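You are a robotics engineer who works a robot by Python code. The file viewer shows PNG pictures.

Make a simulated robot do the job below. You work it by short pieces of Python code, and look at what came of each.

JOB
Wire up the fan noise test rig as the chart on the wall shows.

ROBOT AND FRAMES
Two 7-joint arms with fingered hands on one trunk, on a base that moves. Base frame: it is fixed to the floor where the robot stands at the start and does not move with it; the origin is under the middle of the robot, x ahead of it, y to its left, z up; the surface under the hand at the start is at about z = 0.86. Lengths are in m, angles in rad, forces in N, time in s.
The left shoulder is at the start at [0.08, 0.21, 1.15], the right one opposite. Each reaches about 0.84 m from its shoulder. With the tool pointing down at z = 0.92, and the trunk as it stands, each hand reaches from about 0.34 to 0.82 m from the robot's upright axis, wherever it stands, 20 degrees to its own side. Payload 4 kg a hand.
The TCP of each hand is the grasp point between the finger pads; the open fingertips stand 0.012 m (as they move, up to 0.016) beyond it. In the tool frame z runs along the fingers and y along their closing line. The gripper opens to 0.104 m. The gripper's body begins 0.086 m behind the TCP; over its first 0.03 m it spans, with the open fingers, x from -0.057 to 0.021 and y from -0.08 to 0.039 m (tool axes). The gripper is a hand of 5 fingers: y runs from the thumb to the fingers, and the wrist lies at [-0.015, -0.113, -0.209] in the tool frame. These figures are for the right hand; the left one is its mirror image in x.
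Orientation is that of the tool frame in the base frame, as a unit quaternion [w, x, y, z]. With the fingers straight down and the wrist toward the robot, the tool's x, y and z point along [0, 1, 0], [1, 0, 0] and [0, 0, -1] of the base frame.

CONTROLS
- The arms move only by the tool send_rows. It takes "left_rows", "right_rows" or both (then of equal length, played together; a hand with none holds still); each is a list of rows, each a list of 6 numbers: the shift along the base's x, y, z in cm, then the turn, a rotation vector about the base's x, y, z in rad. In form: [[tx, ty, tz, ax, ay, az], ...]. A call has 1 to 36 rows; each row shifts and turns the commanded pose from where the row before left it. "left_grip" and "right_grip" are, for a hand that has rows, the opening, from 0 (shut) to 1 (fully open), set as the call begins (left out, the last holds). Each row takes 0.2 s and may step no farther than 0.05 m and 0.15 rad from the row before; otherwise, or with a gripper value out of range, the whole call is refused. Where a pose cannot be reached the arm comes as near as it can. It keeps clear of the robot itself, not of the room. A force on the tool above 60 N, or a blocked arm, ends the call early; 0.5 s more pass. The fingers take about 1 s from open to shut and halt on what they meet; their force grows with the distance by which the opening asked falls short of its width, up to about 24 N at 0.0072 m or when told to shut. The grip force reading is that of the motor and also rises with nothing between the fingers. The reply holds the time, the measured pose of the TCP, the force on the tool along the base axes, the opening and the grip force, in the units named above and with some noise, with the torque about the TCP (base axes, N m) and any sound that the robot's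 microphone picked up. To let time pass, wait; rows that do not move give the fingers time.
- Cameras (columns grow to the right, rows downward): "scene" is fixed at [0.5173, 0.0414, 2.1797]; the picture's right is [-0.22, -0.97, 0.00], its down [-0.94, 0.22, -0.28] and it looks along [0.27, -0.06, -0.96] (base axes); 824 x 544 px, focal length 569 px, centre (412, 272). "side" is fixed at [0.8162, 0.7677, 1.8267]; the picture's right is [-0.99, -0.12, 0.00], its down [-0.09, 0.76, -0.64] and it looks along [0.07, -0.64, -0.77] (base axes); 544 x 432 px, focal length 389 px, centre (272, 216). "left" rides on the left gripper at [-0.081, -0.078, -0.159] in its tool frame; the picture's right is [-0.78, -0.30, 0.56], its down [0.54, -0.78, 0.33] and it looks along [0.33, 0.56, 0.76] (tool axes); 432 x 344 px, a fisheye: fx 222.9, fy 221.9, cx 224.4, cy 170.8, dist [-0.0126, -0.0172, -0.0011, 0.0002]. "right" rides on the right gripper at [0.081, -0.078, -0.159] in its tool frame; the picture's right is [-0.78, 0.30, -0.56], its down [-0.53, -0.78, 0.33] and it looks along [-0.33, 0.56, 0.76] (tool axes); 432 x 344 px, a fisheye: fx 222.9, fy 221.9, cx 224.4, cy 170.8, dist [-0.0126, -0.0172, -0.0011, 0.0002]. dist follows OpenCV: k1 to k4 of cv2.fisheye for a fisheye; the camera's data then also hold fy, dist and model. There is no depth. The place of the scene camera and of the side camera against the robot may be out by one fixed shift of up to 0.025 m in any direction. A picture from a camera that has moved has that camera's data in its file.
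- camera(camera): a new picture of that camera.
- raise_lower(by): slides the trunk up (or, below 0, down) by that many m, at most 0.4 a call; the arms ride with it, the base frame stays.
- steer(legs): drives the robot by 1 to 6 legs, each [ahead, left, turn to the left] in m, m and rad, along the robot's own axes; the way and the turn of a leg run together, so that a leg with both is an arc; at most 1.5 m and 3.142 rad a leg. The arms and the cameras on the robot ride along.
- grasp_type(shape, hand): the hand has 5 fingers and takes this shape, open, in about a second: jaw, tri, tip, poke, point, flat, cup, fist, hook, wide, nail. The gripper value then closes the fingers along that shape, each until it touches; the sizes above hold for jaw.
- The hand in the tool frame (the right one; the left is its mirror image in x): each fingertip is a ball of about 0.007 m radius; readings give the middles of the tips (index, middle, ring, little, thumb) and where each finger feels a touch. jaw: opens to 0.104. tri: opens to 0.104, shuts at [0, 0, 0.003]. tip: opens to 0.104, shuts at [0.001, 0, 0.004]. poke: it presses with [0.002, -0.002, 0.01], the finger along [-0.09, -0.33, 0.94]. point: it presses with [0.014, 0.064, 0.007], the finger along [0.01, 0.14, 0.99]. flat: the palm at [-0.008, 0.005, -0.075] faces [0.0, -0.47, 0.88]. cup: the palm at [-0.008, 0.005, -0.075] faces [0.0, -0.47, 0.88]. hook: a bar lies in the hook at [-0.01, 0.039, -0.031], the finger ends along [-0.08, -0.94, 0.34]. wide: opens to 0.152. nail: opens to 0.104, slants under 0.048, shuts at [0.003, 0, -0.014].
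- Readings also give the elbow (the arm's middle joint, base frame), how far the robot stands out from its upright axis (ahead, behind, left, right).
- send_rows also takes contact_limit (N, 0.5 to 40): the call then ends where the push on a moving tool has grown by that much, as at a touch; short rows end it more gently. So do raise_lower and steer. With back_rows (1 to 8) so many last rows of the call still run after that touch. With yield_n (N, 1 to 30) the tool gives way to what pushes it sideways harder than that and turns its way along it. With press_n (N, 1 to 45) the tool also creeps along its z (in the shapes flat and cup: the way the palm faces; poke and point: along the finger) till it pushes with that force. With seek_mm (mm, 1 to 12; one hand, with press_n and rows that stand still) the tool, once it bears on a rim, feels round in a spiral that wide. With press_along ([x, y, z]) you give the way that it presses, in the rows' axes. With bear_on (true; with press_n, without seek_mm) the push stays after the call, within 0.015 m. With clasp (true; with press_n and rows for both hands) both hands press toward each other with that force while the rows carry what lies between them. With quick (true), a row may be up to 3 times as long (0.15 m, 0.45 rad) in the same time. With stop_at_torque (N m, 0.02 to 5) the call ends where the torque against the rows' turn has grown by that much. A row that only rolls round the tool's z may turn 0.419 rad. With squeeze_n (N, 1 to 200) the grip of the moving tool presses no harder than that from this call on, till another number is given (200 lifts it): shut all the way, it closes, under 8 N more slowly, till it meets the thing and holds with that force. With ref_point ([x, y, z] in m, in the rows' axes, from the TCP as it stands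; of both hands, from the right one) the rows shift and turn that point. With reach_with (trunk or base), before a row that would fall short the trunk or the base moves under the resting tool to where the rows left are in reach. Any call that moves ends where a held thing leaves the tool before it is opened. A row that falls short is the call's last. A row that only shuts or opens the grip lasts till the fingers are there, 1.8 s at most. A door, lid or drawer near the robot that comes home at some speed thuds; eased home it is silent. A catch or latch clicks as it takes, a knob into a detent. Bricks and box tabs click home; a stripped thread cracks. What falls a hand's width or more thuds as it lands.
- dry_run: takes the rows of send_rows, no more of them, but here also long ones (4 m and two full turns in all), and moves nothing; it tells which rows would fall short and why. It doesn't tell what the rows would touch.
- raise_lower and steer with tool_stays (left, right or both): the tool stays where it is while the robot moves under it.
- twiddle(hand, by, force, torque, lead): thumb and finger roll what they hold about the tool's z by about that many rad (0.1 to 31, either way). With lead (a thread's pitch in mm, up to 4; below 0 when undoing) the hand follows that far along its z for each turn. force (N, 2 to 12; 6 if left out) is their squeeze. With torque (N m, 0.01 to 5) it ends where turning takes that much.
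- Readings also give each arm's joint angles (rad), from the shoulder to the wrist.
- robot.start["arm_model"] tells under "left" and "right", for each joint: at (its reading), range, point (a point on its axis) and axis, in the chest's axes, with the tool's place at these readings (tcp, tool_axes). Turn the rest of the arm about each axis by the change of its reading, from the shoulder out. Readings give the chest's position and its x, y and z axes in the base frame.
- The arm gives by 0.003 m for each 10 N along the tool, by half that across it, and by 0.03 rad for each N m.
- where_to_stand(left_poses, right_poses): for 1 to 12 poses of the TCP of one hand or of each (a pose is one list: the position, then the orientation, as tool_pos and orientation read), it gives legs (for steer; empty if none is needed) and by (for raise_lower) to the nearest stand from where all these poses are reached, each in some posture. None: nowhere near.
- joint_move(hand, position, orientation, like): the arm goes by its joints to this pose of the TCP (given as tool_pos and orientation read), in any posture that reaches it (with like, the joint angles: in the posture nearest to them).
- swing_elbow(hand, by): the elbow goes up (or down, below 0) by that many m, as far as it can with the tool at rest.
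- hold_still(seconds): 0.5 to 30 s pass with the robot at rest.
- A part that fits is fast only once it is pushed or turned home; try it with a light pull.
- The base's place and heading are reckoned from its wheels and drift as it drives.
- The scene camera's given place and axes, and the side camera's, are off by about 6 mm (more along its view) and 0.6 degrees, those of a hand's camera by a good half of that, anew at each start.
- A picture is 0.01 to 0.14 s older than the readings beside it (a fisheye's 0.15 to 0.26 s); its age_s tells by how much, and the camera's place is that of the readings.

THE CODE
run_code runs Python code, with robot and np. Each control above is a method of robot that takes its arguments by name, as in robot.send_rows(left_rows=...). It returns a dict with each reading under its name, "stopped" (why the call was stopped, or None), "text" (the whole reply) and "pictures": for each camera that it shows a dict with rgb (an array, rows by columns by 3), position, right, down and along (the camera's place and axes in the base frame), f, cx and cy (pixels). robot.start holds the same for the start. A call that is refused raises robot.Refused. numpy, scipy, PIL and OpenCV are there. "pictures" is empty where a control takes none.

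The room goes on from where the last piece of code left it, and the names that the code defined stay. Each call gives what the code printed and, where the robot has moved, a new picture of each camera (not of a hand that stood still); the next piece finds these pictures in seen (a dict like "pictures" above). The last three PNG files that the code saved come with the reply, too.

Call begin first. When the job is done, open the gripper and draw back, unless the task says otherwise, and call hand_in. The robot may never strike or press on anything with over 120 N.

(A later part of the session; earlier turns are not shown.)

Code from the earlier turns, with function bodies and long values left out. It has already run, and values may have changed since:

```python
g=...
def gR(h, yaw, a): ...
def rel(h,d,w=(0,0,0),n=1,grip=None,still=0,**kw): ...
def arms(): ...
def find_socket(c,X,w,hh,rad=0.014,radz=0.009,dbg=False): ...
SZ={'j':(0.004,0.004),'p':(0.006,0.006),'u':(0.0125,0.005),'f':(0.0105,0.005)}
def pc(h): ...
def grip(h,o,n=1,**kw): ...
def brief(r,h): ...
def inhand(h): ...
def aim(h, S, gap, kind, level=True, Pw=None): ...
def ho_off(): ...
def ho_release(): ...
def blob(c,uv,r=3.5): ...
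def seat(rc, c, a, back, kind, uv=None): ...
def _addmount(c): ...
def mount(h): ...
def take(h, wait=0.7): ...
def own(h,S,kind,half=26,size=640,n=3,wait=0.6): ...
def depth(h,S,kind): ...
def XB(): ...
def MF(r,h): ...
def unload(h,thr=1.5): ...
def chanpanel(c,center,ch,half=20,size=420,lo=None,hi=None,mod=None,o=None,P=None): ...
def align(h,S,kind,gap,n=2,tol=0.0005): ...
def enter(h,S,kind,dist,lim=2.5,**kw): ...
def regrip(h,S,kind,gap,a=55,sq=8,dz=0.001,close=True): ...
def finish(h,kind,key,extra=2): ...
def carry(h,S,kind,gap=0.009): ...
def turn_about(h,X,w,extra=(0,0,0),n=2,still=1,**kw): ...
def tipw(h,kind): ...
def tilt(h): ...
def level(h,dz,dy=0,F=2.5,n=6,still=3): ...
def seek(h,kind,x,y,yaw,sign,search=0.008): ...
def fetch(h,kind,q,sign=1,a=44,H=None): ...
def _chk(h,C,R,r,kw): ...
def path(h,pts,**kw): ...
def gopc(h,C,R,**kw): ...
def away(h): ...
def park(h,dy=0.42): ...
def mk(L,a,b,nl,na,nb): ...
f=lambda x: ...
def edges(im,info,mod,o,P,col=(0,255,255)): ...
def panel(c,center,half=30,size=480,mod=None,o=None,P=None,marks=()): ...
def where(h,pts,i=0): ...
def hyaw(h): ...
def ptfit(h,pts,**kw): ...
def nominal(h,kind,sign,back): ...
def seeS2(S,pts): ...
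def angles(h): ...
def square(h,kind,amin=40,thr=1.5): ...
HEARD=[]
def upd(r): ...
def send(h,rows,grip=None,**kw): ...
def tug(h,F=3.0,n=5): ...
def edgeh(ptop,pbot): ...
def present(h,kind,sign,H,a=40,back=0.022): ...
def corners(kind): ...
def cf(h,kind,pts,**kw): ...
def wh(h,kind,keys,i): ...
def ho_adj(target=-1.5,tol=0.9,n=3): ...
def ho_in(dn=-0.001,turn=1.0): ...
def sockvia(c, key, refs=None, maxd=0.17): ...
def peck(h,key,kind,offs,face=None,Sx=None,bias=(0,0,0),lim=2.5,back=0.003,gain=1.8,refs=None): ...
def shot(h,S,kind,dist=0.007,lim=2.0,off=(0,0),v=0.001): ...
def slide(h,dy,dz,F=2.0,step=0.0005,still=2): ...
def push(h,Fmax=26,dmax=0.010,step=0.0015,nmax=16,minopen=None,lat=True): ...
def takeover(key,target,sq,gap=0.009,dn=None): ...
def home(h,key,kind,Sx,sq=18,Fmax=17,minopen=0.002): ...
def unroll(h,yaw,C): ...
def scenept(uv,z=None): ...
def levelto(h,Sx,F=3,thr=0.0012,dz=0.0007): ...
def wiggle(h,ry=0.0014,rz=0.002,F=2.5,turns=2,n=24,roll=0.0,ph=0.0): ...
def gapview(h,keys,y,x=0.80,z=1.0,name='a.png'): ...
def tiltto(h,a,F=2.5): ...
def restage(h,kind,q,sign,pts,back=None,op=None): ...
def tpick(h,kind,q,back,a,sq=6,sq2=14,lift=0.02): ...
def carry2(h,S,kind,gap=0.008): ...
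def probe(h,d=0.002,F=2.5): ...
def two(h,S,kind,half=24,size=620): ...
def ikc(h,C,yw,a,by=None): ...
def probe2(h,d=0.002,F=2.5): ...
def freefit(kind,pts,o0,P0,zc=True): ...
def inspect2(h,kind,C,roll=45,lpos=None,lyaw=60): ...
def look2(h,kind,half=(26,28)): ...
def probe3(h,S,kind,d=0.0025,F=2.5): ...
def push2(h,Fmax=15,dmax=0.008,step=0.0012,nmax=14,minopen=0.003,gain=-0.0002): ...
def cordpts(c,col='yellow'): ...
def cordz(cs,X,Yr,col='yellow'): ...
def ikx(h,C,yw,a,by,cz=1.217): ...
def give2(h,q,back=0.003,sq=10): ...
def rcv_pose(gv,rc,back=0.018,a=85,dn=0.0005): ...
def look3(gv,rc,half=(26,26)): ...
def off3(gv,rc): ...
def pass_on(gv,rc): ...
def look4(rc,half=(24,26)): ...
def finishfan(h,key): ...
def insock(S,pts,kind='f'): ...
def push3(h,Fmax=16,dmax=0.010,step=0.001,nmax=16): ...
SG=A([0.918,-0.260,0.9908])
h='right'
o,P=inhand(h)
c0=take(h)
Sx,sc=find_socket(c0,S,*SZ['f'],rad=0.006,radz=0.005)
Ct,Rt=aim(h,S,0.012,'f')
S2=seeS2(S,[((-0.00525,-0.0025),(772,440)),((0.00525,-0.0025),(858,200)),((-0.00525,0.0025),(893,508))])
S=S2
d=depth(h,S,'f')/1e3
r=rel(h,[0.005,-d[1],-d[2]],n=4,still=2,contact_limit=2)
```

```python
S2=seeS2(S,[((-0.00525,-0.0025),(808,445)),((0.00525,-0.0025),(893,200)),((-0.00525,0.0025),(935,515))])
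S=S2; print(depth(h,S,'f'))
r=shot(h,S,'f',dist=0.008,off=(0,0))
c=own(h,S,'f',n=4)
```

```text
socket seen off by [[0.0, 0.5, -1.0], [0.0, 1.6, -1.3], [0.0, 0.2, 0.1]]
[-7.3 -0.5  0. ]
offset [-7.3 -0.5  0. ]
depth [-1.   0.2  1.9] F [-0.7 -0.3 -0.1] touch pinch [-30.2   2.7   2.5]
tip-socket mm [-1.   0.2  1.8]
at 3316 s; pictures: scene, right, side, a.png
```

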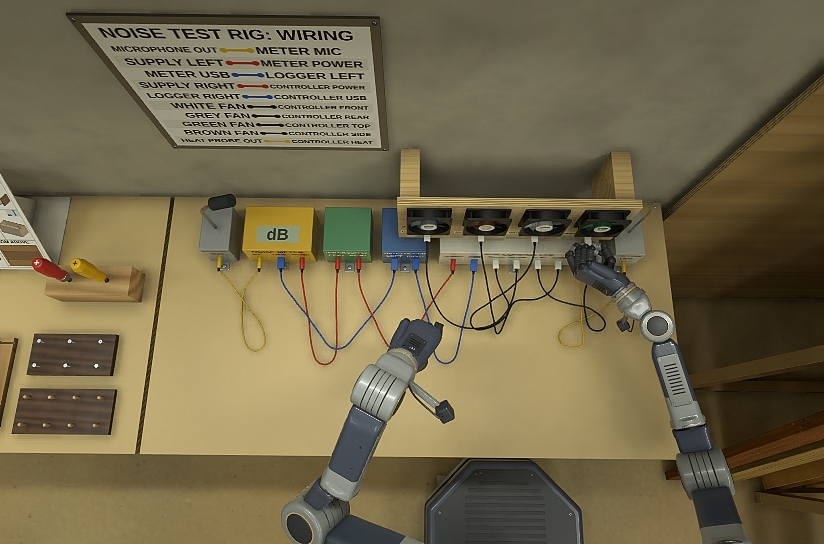

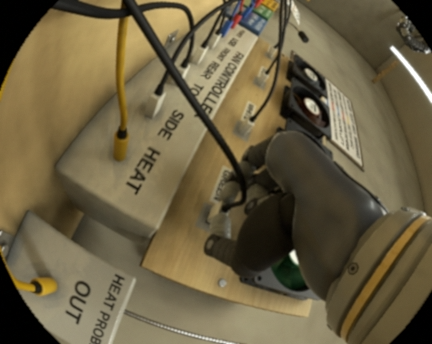

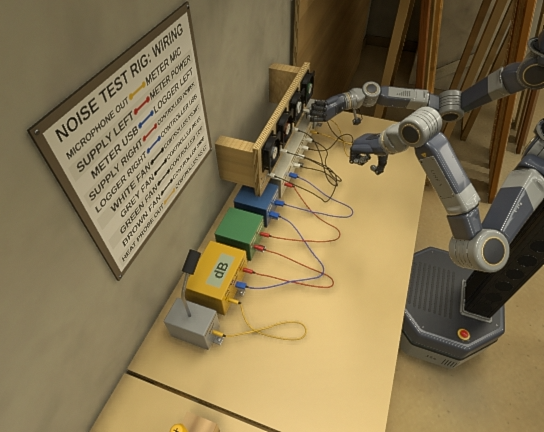

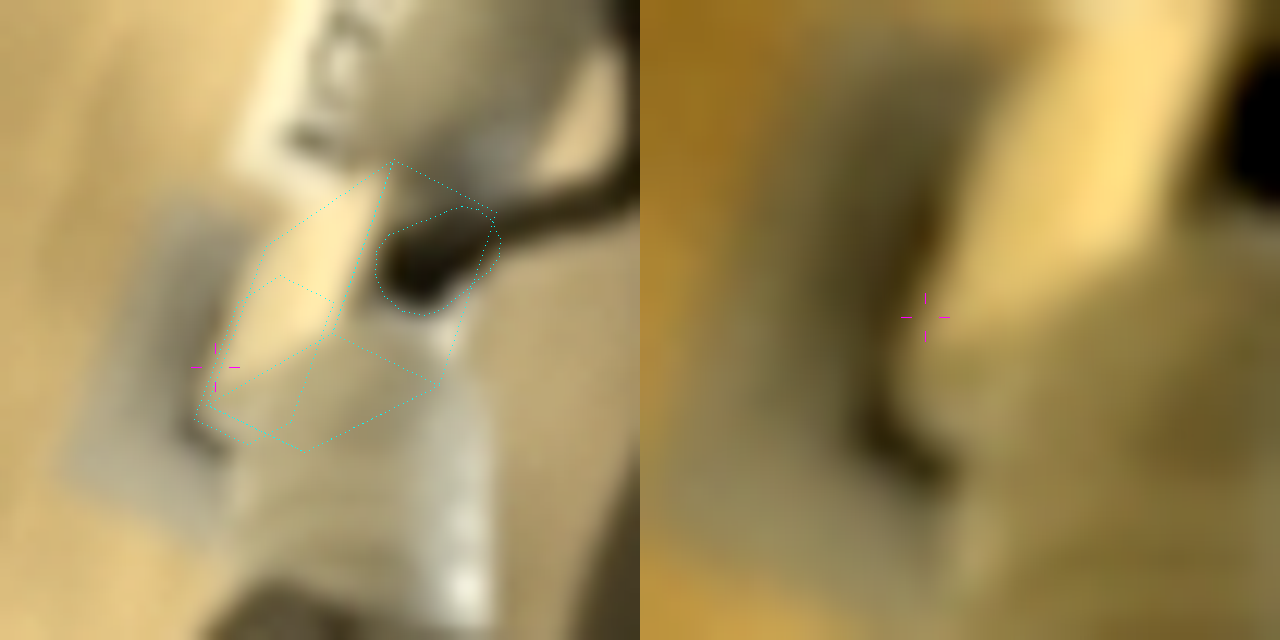

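```python
r=slide(h,-0.0012,-0.001,F=2.0,still=4); print(depth(h,S,'f'))
probe3(h,S,'f',d=0.002); brief(g.st,h)
c=own(h,S,'f',n=4)
```

```text
slide moved [ 0.5 -0.  -2.7] F [-2.   1.2  0.7] None
[-0.5  0.2 -0.9]
  probe [-3.1 -0.8  0.2] [-1.5  1.   1.6]
  probe [-1.9  2.3  0.3] [-1.  -2.3  0.9]
  probe [-2.6  1.1  0.6] [-0.8 -2.   0.9]
  tipz 0.9920 0.9915 open 0.0089 gf 10.5 F [-3.6  1.3 -0.2] touch i[  0.    5.1 -10.3] t[ -0.4  -9.  -11.9]
tip-socket mm [-0.7 -1.9  1. ]
at 3323 s; pictures: scene, side, a.png
```

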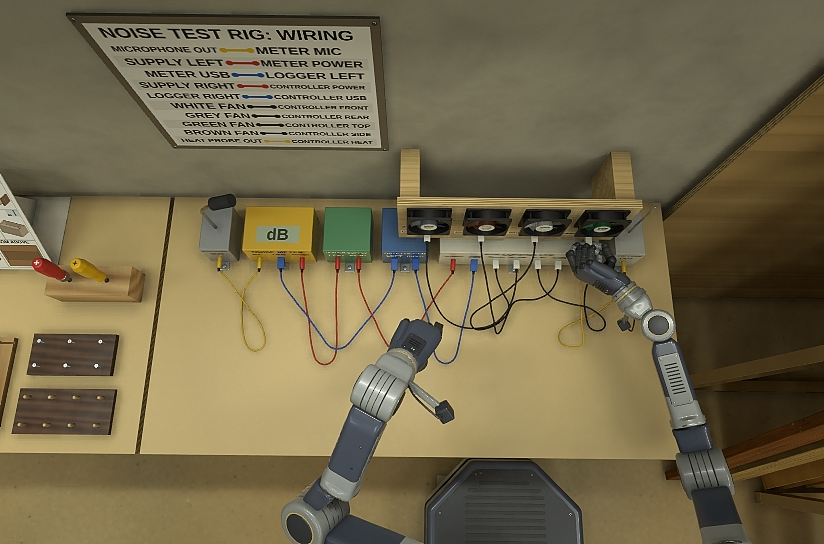

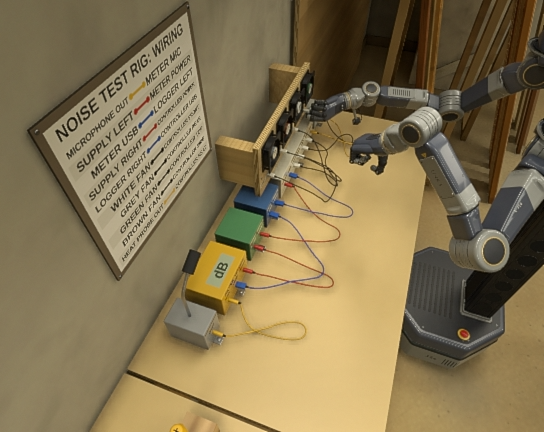

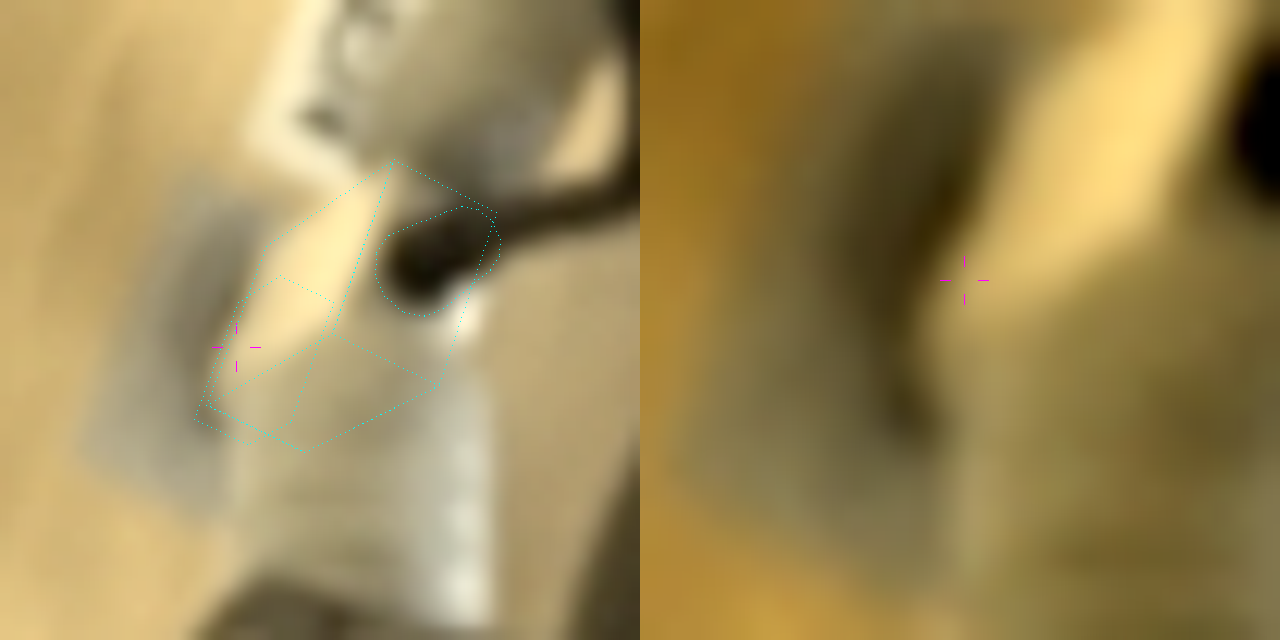

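```python
r=rel(h,[-0.003,0.001,0],n=3,still=1); r=rel(h,[-0.003,0,0],n=2,still=2); print(MF(r,h).round(1),depth(h,S,'f'))
c=own(h,S,'f',n=5)
wh(h,'f',['blob','r+b','f+b','f-b','n-b','n-t'],0);wh(h,'f',['f+b','f-b','n-b','n-t','n+b'],1)
```

```text
[-0.2 -0.3  0.2] [-5.4 -0.9  1.2]
tip-socket mm [-5.4 -0.8  1. ]
0 {'blob': (427, 266), 'r+b': (394, 160), 'f+b': (266, 247), 'f-b': (207, 405), 'n-b': (194, 419), 'n-t': (248, 445)}
1 {'f+b': (1021, 92), 'f-b': (910, 387), 'n-b': (887, 413), 'n-t': (986, 461), 'n+b': (968, 197)}
at 3327 s; pictures: scene, right, side, a.png
```

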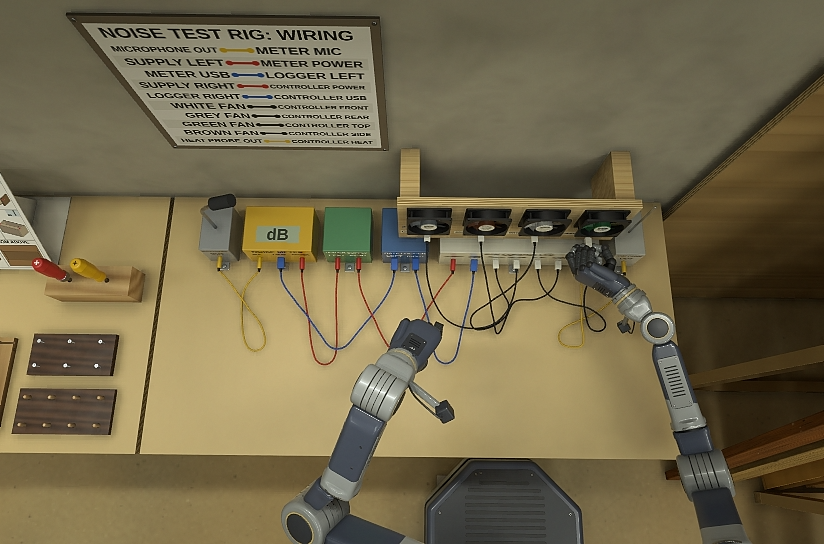

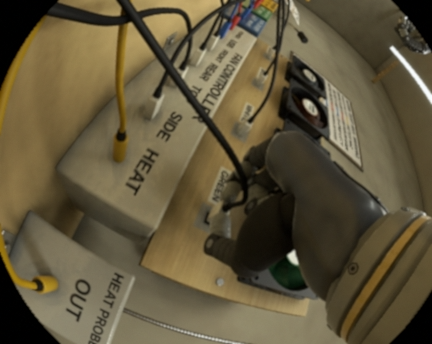

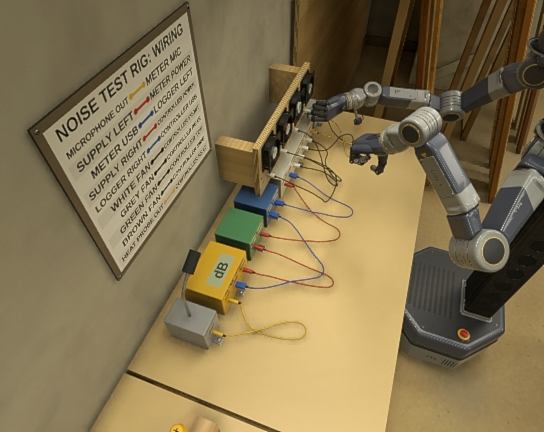

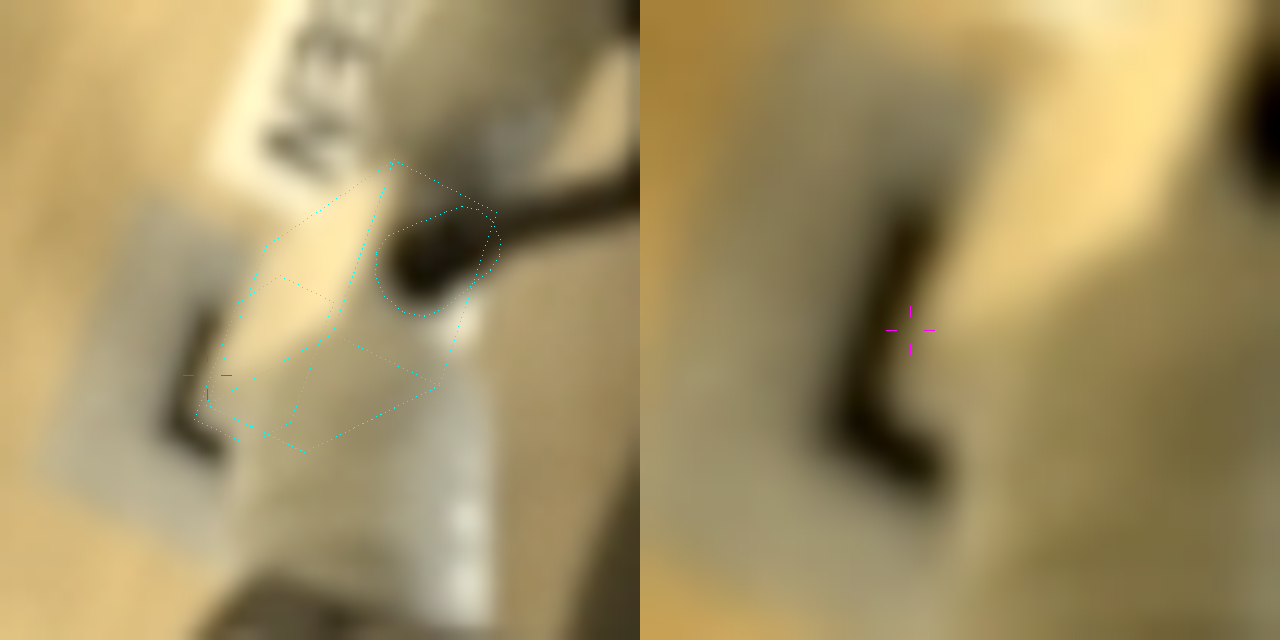

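```python
S[0]=0.9172
S2=seeS2(S,[((-0.00525,-0.0025),(820,437)),((0.00525,-0.0025),(900,190)),((-0.00525,0.0025),(935,498))])
cf(h,'f',[('blob',(425,264)),('n-b',(886,402))],sp=(.0007,.002,.002),sa=(2,2),sr=1)
S=S2; print(depth(h,S,'f'))
r=shot(h,S,'f',dist=0.007,off=(-0.0005,-0.0007))
c=own(h,S,'f',n=4)
```

```text
socket seen off by [[0.0, -1.0, 0.3], [0.0, -0.1, -0.3], [0.0, -1.3, 0.7]]
pt fit shift [ 0.   0.1 -0.1] pitch,yaw,roll [0.1 0.5 0. ] res px [ 0.  -0.  -0.   0.1]
[-4.6  0.4  0.6]
offset [-4.6  0.4  0.6]
depth [-0.8  0.5 -0.6] F [-0.6 -0.5 -0. ] touch pinch [-30.    2.7   0.1]
tip-socket mm [-0.9  0.6 -0.6]
at 3330 s; pictures: scene, right, side, a.png
```

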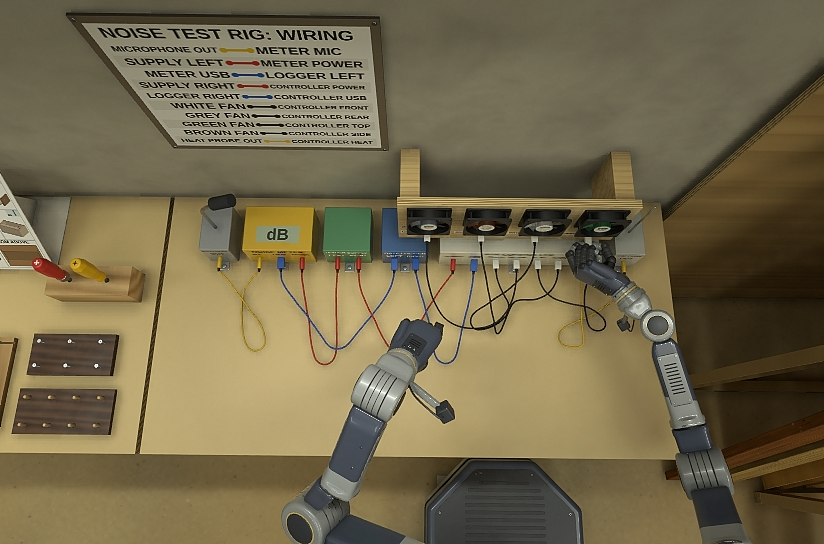

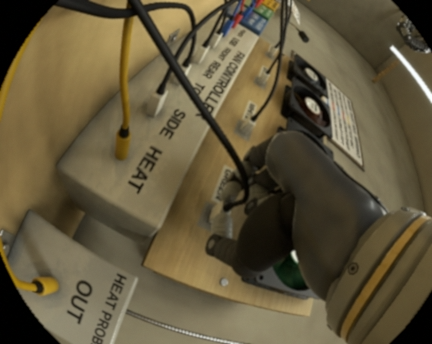

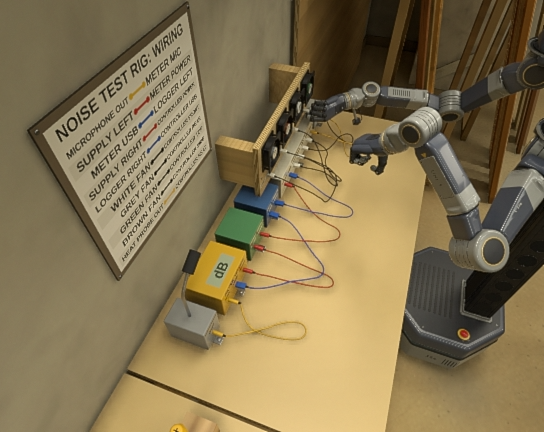

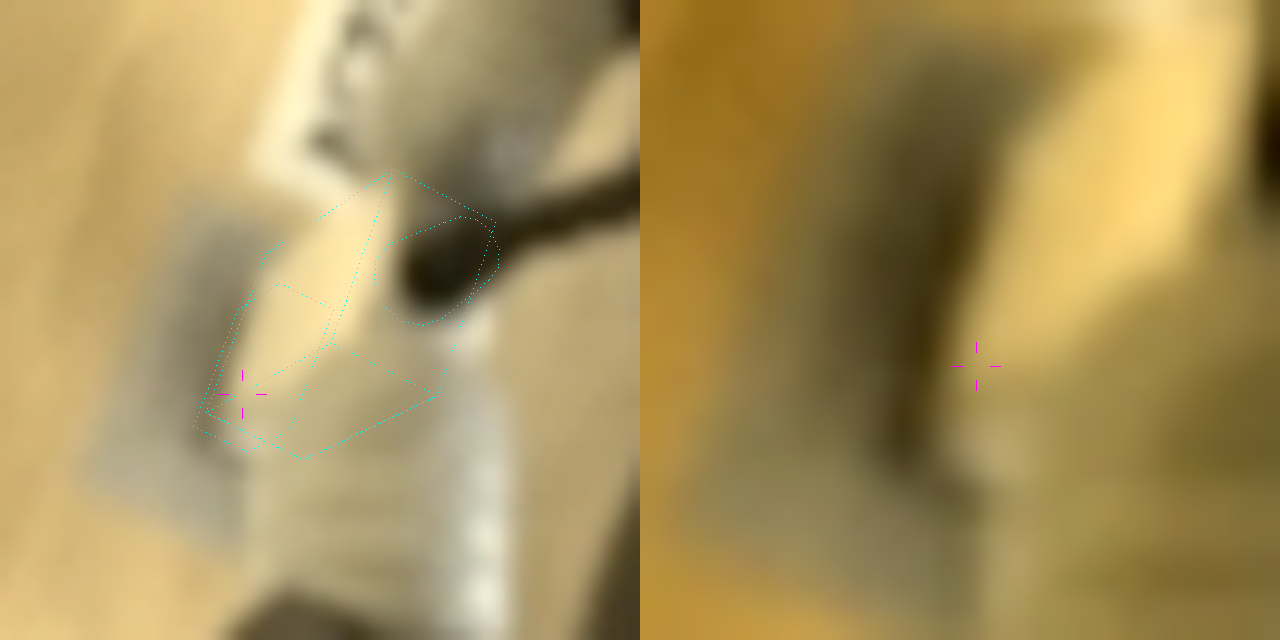

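```python
brief(g.st,h)
r=rel(h,[-0.005,0,0],n=3,still=2); print(MF(r,h).round(1),depth(h,S,'f')); brief(r,h)
c=own(h,S,'f',n=6)
wh(h,'f',['blob','r+b','f+b','f-b','n-b','n-t'],0);wh(h,'f',['f+b','f-b','n-b','n-t','n+b'],1)
```

```text
tipz 0.9907 0.9926 open 0.0086 gf 10.3 F [ 0.1 -0.9 -0.4] touch i[ -0.3   6.3 -11.1] t[  0.8  -8.6 -11.5]
[0.1 0.4 0.1] [-4.3 -0.2  0.7]
  tipz 0.9907 0.9930 open 0.0083 gf 9.7 F [ 0.3 -0.2 -0.1] touch i[  1.6   7.1 -10.4] t[  1.3  -8.2 -12.1]
tip-socket mm [-4.2 -0.2  0.5]
0 {'blob': (425, 276), 'r+b': (393, 169), 'f+b': (266, 254), 'f-b': (206, 413), 'n-b': (194, 426), 'n-t': (247, 452)}
1 {'f+b': (1020, 106), 'f-b': (908, 401), 'n-b': (886, 426), 'n-t': (984, 474), 'n+b': (968, 210)}
at 3332 s; pictures: scene, right, side, a.png
```

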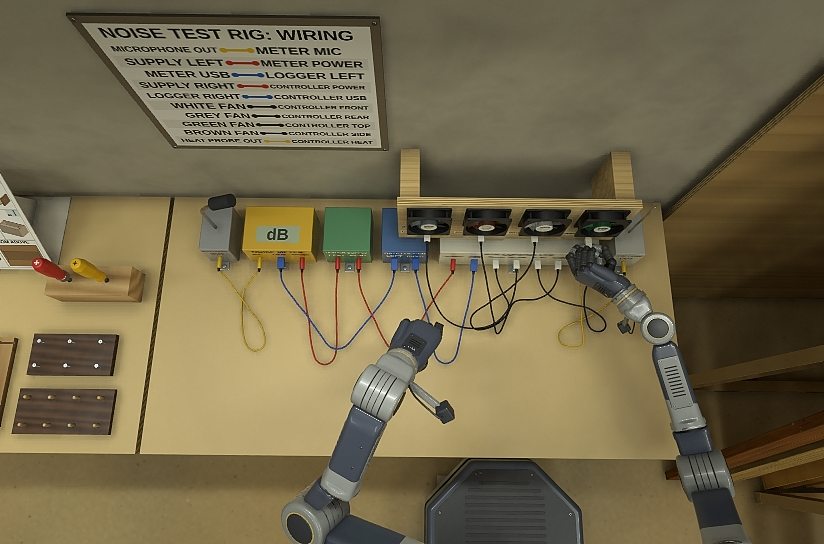

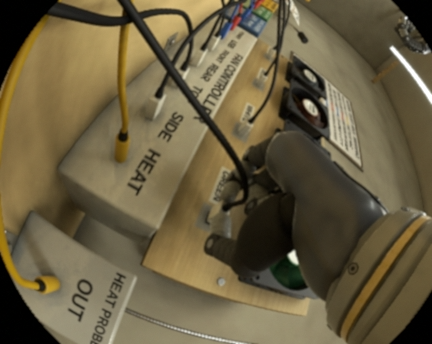

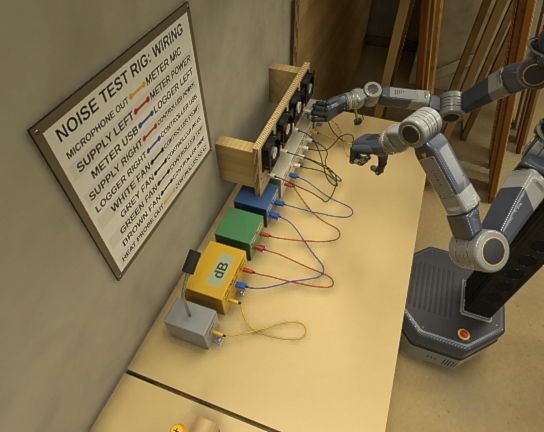

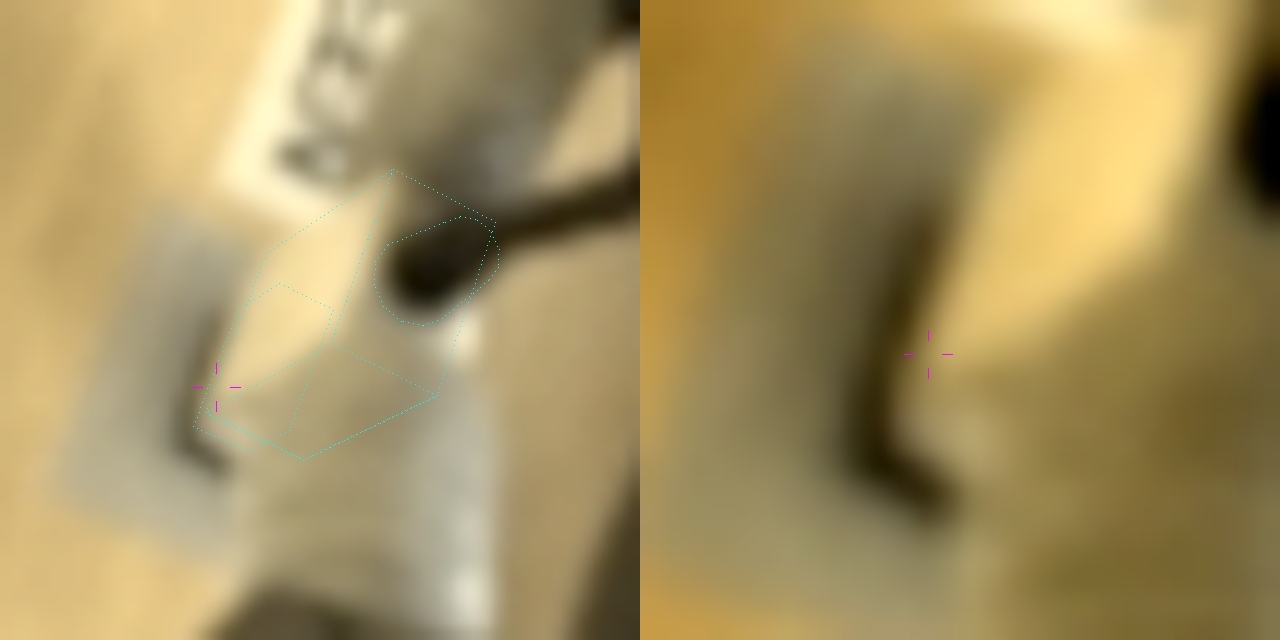

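```python
r=rel(h,[0.002,0,-0.0002],n=3,still=1); print(depth(h,S,'f'))
r=slide(h,0,-0.0001,F=1.5,still=8); print(depth(h,S,'f'))
c=own(h,S,'f',n=4)
```

```text
[-2.3  1.2 -0.6]
slide moved [ 0.9 -1.9  0.2] F [-0.9 -0.4  0.3] None
[-1.3 -0.7 -0.4]
tip-socket mm [-1.3 -0.7 -0.4]
at 3336 s; pictures: scene, right, side, a.png
```

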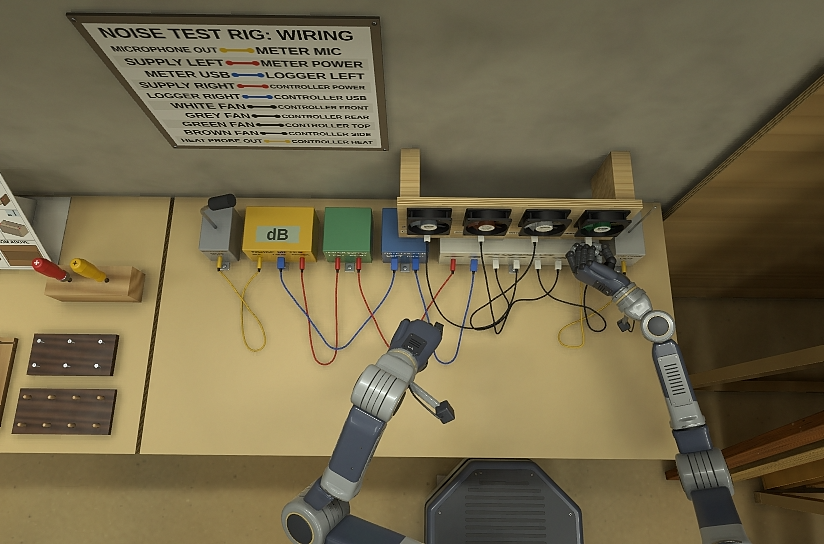

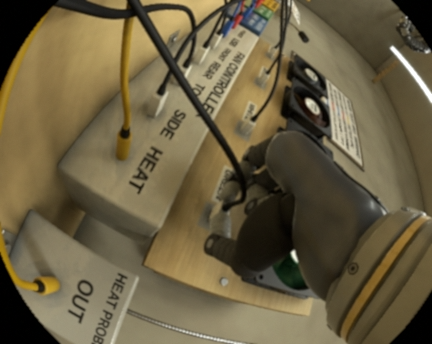

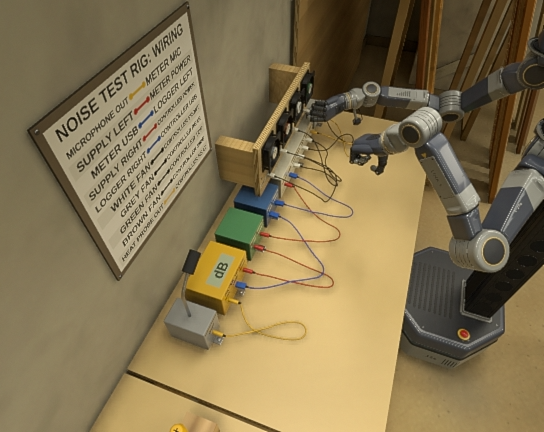

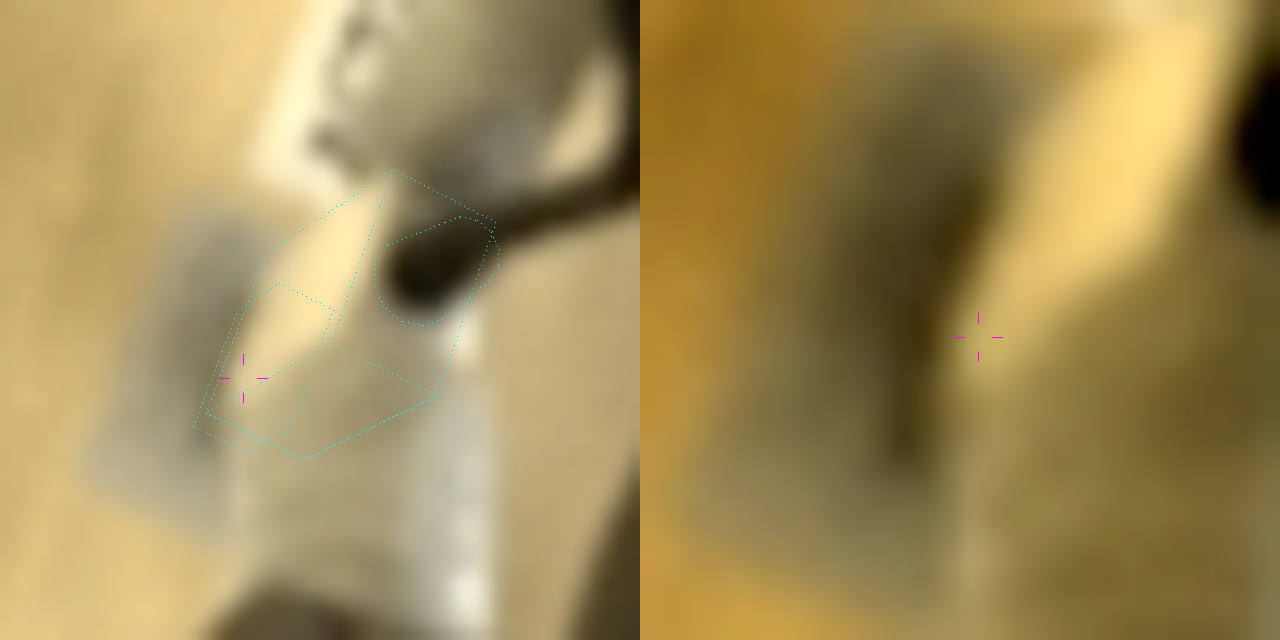

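```python
r=slide(h,0.0003,-0.0005,F=1.5,still=1)
wiggle(h,ry=0.0014,rz=0.0018,F=2.0,turns=3,n=30,roll=3); print(depth(h,S,'f')); brief(g.st,h)
c=own(h,S,'f',n=4)
```

```text
slide moved [0.3 0.2 0. ] F [-1.5 -0.8 -0.6] None
wiggle moved [ 2.7  0.9 -1.8] F [-1.9  0.2  0.2] None
[ 1.6  0.3 -2.3]
  tipz 0.9878 0.9890 open 0.0083 gf 10.0 F [-1.9  0.2  0.2] touch i[  0.9   4.8 -10.3] t[  2.   -8.8 -12. ]
tip-socket mm [ 1.6  0.2 -2.3]
at 3344 s; pictures: scene, side, a.png
```

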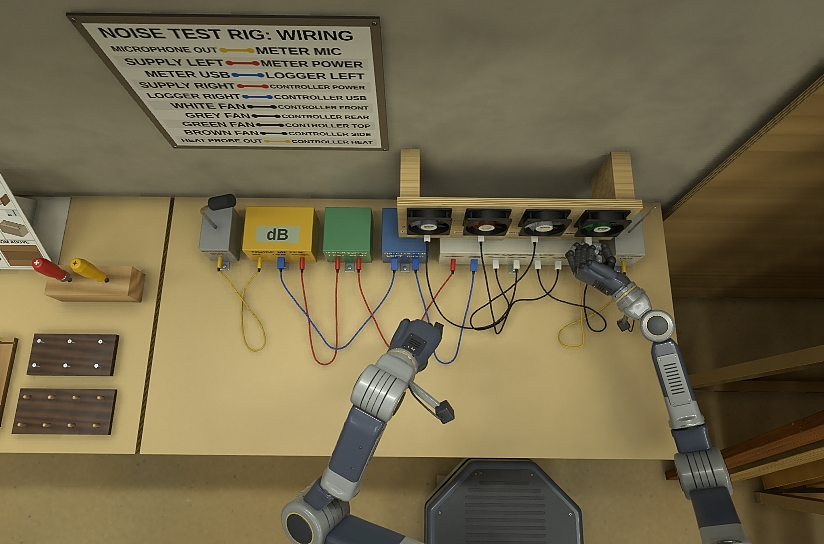

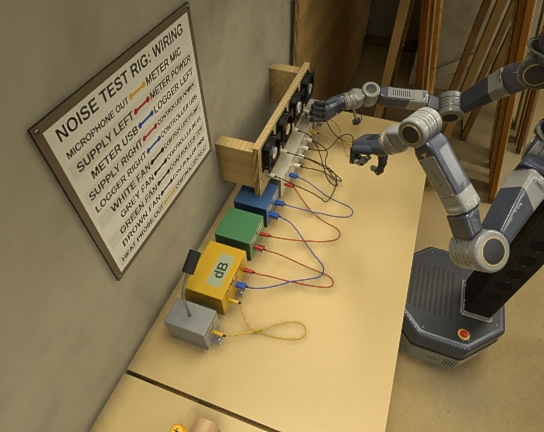

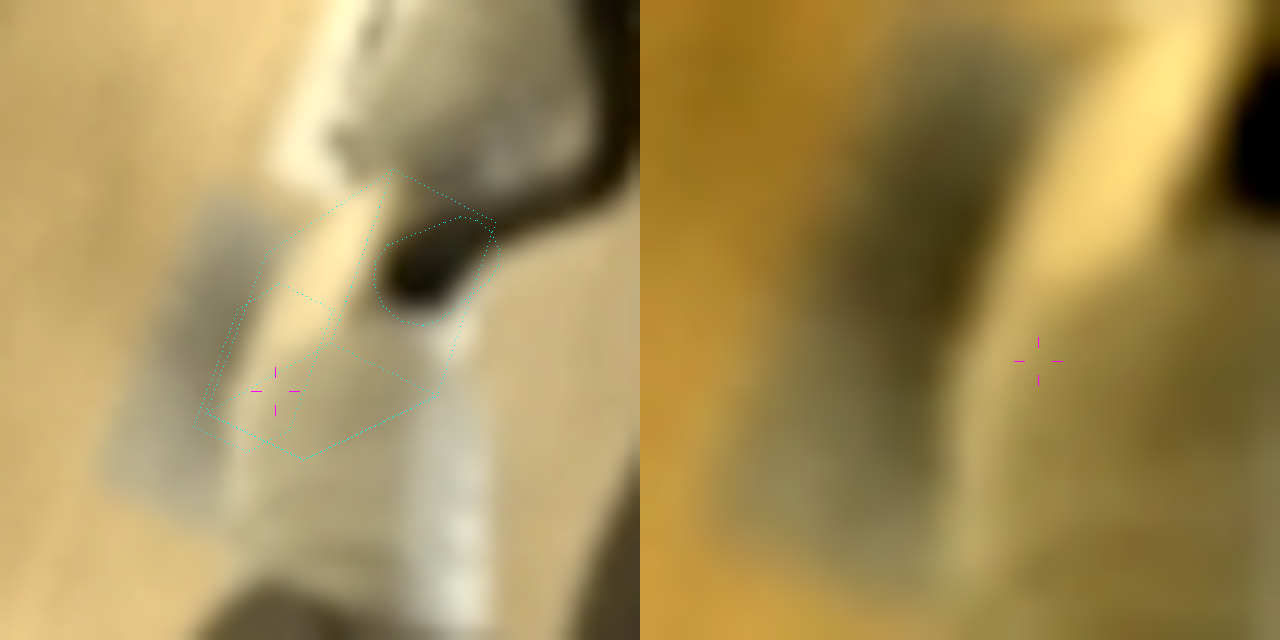

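```python
r=slide(h,0,0.0017,F=2.5,still=3); print(depth(h,S,'f'))
probe3(h,S,'f',d=0.002); brief(g.st,h)
c=own(h,S,'f',n=4)
```

```text
slide moved [0.4 0.5 1.8] F [-3.6  0.7 -0.5] None
[ 2.   0.8 -0.4]
  probe [-2.7 -1.5  0.3] [-0.6  0.8  0.1]
  probe [-2.1  2.1 -0.2] [ 2.  -0.3  0.7]
  probe [-2.8  0.9  0. ] [2.2 0.1 0.8]
  tipz 0.9909 0.9934 open 0.0084 gf 10.1 F [-2.5  0.5  0.1] touch i[ 1.4  5.  -9.3] t[  0.9  -7.9 -12.3]
tip-socket mm [2.2 0.1 0.8]
at 3351 s; pictures: scene, side, a.png
```

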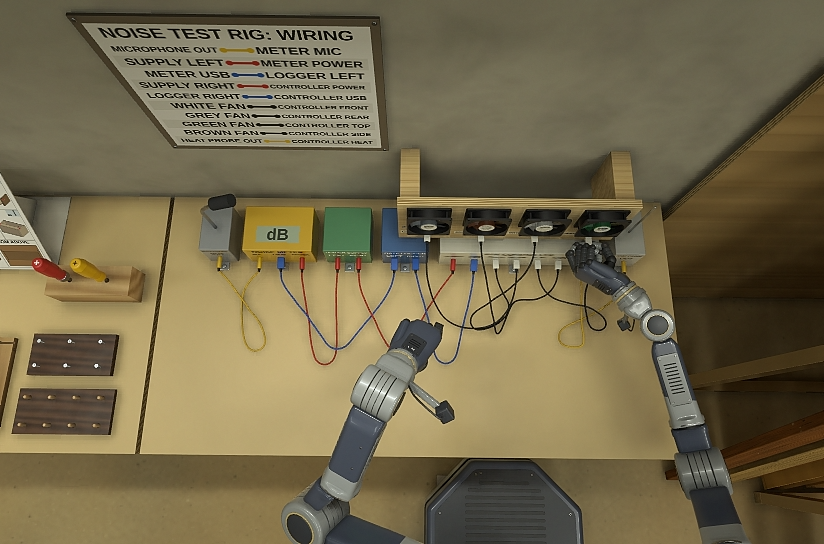

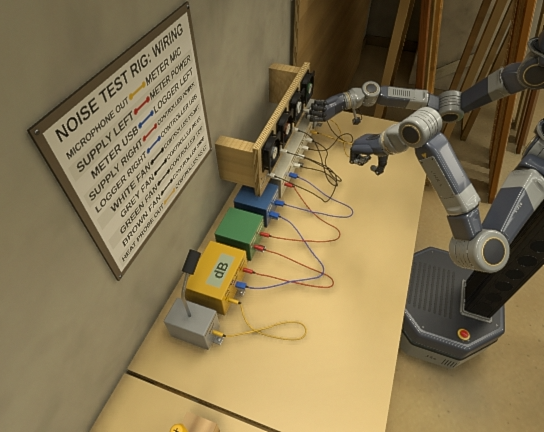

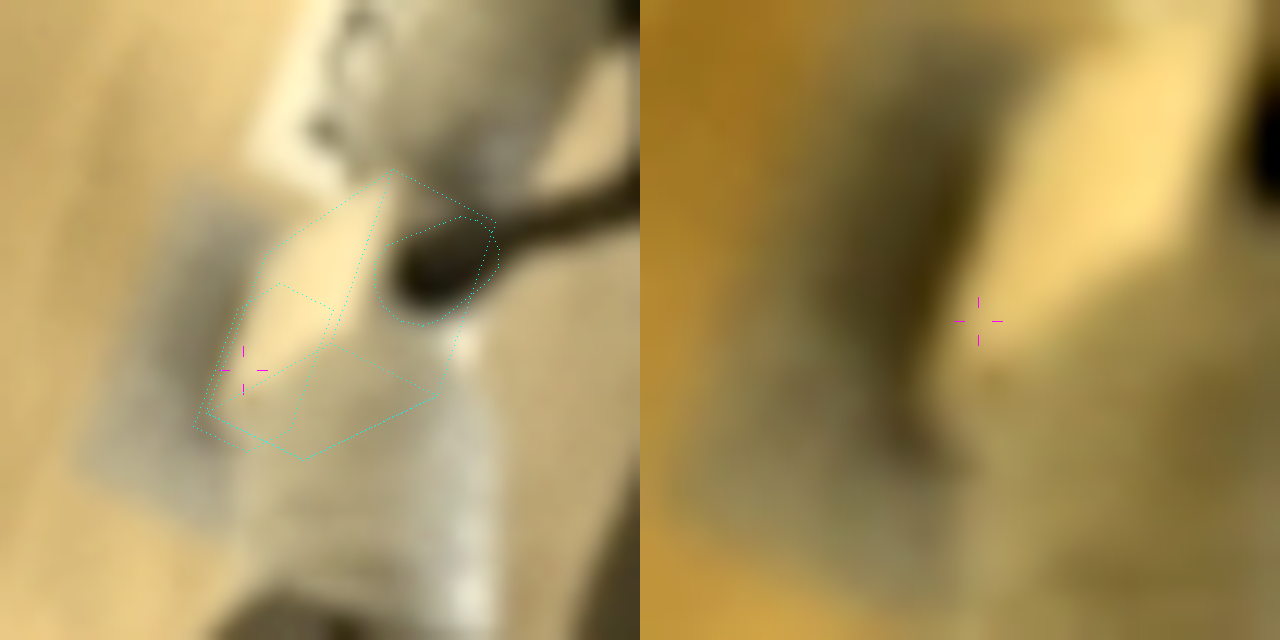

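```python
r=grip(h,0,3,squeeze_n=12); brief(r,h)
rel(h,[0,0.0003,-0.0005],n=1,still=1)
ok=push3(h,Fmax=6.5); print(ok,depth(h,S,'f')); brief(g.st,h)
c=own(h,S,'f',n=4)
```

```text
tipz 0.9901 0.9931 open 0.0086 gf 12.2 F [-2.7  0.3  0.6] touch i[  2.9   6.1 -10.5] t[  2.   -7.5 -13.2]
push mm:N 0.0:2(0.6,0.3|-1.0,2.0) 1.3:5(0.1,0.8|-2.0,1.0) 3.1:6(-0.2,0.1|-3.3,-1.8) 2.4:8(-0.4,0.1|-1.7,-1.3) | lat [ 0.1 -2.3] open 0.0089
False [ 2.9 -0.4 -0.8]
  tipz 0.9894 0.9899 open 0.0089 gf 11.9 F [-7.9 -0.4 -1.2] touch i[  2.3   4.9 -11.1] t[  1.6  -9.2 -11.4]
tip-socket mm [ 2.9 -0.5 -0.8]
at 3357 s; pictures: scene, side, a.png
```

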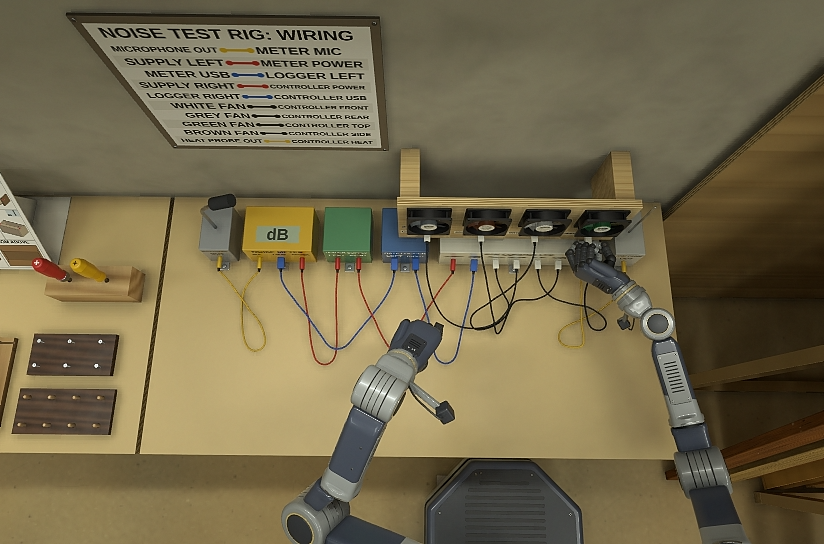

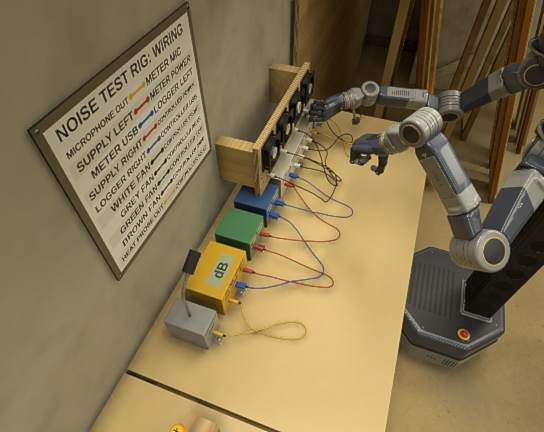

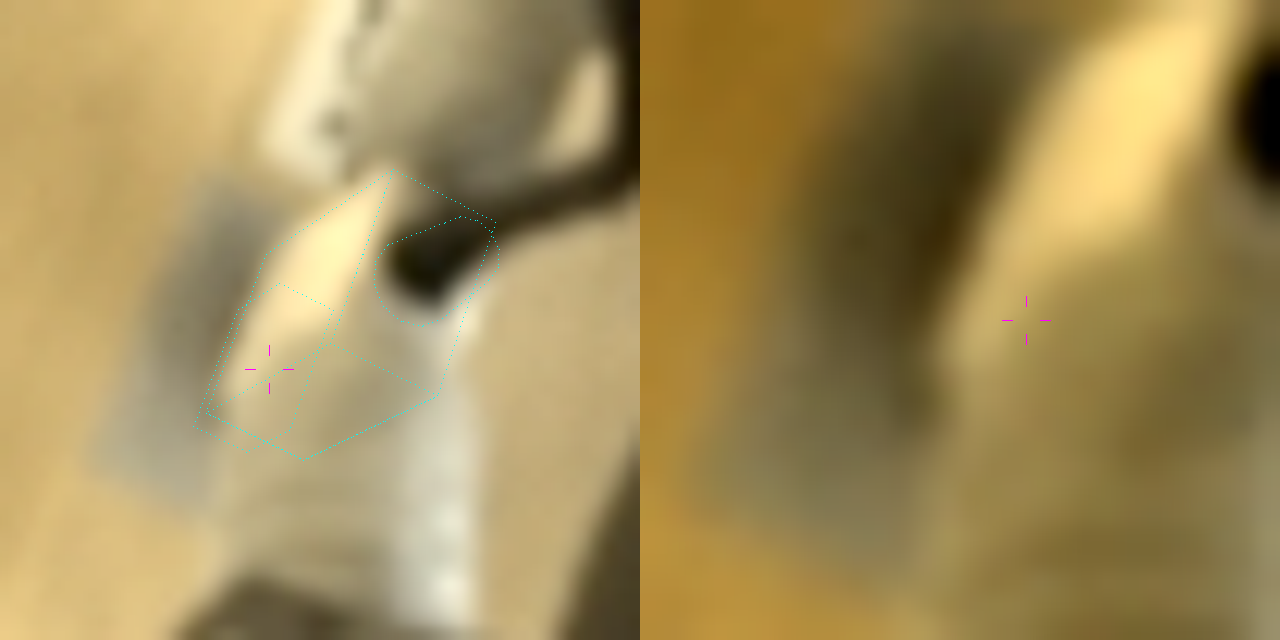

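```python
ok=push3(h,Fmax=11); print(ok,depth(h,S,'f'),HEARD[-1:]); brief(g.st,h)
c=own(h,S,'f',n=4)
```

```text
>> heard: snap
push mm:N 1.4:9(-0.7,0.3|-1.3,-0.9) 1.7:9(-1.0,0.2|-1.3,-0.9) 6.0:5(-0.0,0.1|-1.2,-0.8) 6.4:2(1.0,-0.1|-1.7,-0.8) 6.5:4(0.1,0.1|-1.5,-0.6) 7.0:3(0.4,0.6|-1.8,-1.6) 9.2:1(-0.5,-0.1|-2.6,-0.4) | lat [-0.1  0.6] open 0.0072
True [12.2 -0.6 -0.2] [(3362.8, 'heard: snap')]
  tipz 0.9885 0.9906 open 0.0072 gf 11.8 F [-1.1 -0.1 -0.7] touch i[ 2.5  6.  -8.4] t[ 3.  -7.6 -9.4]
tip-socket mm [12.2 -0.6 -0.2]
at 3364 s; pictures: scene, right, side, a.png
```

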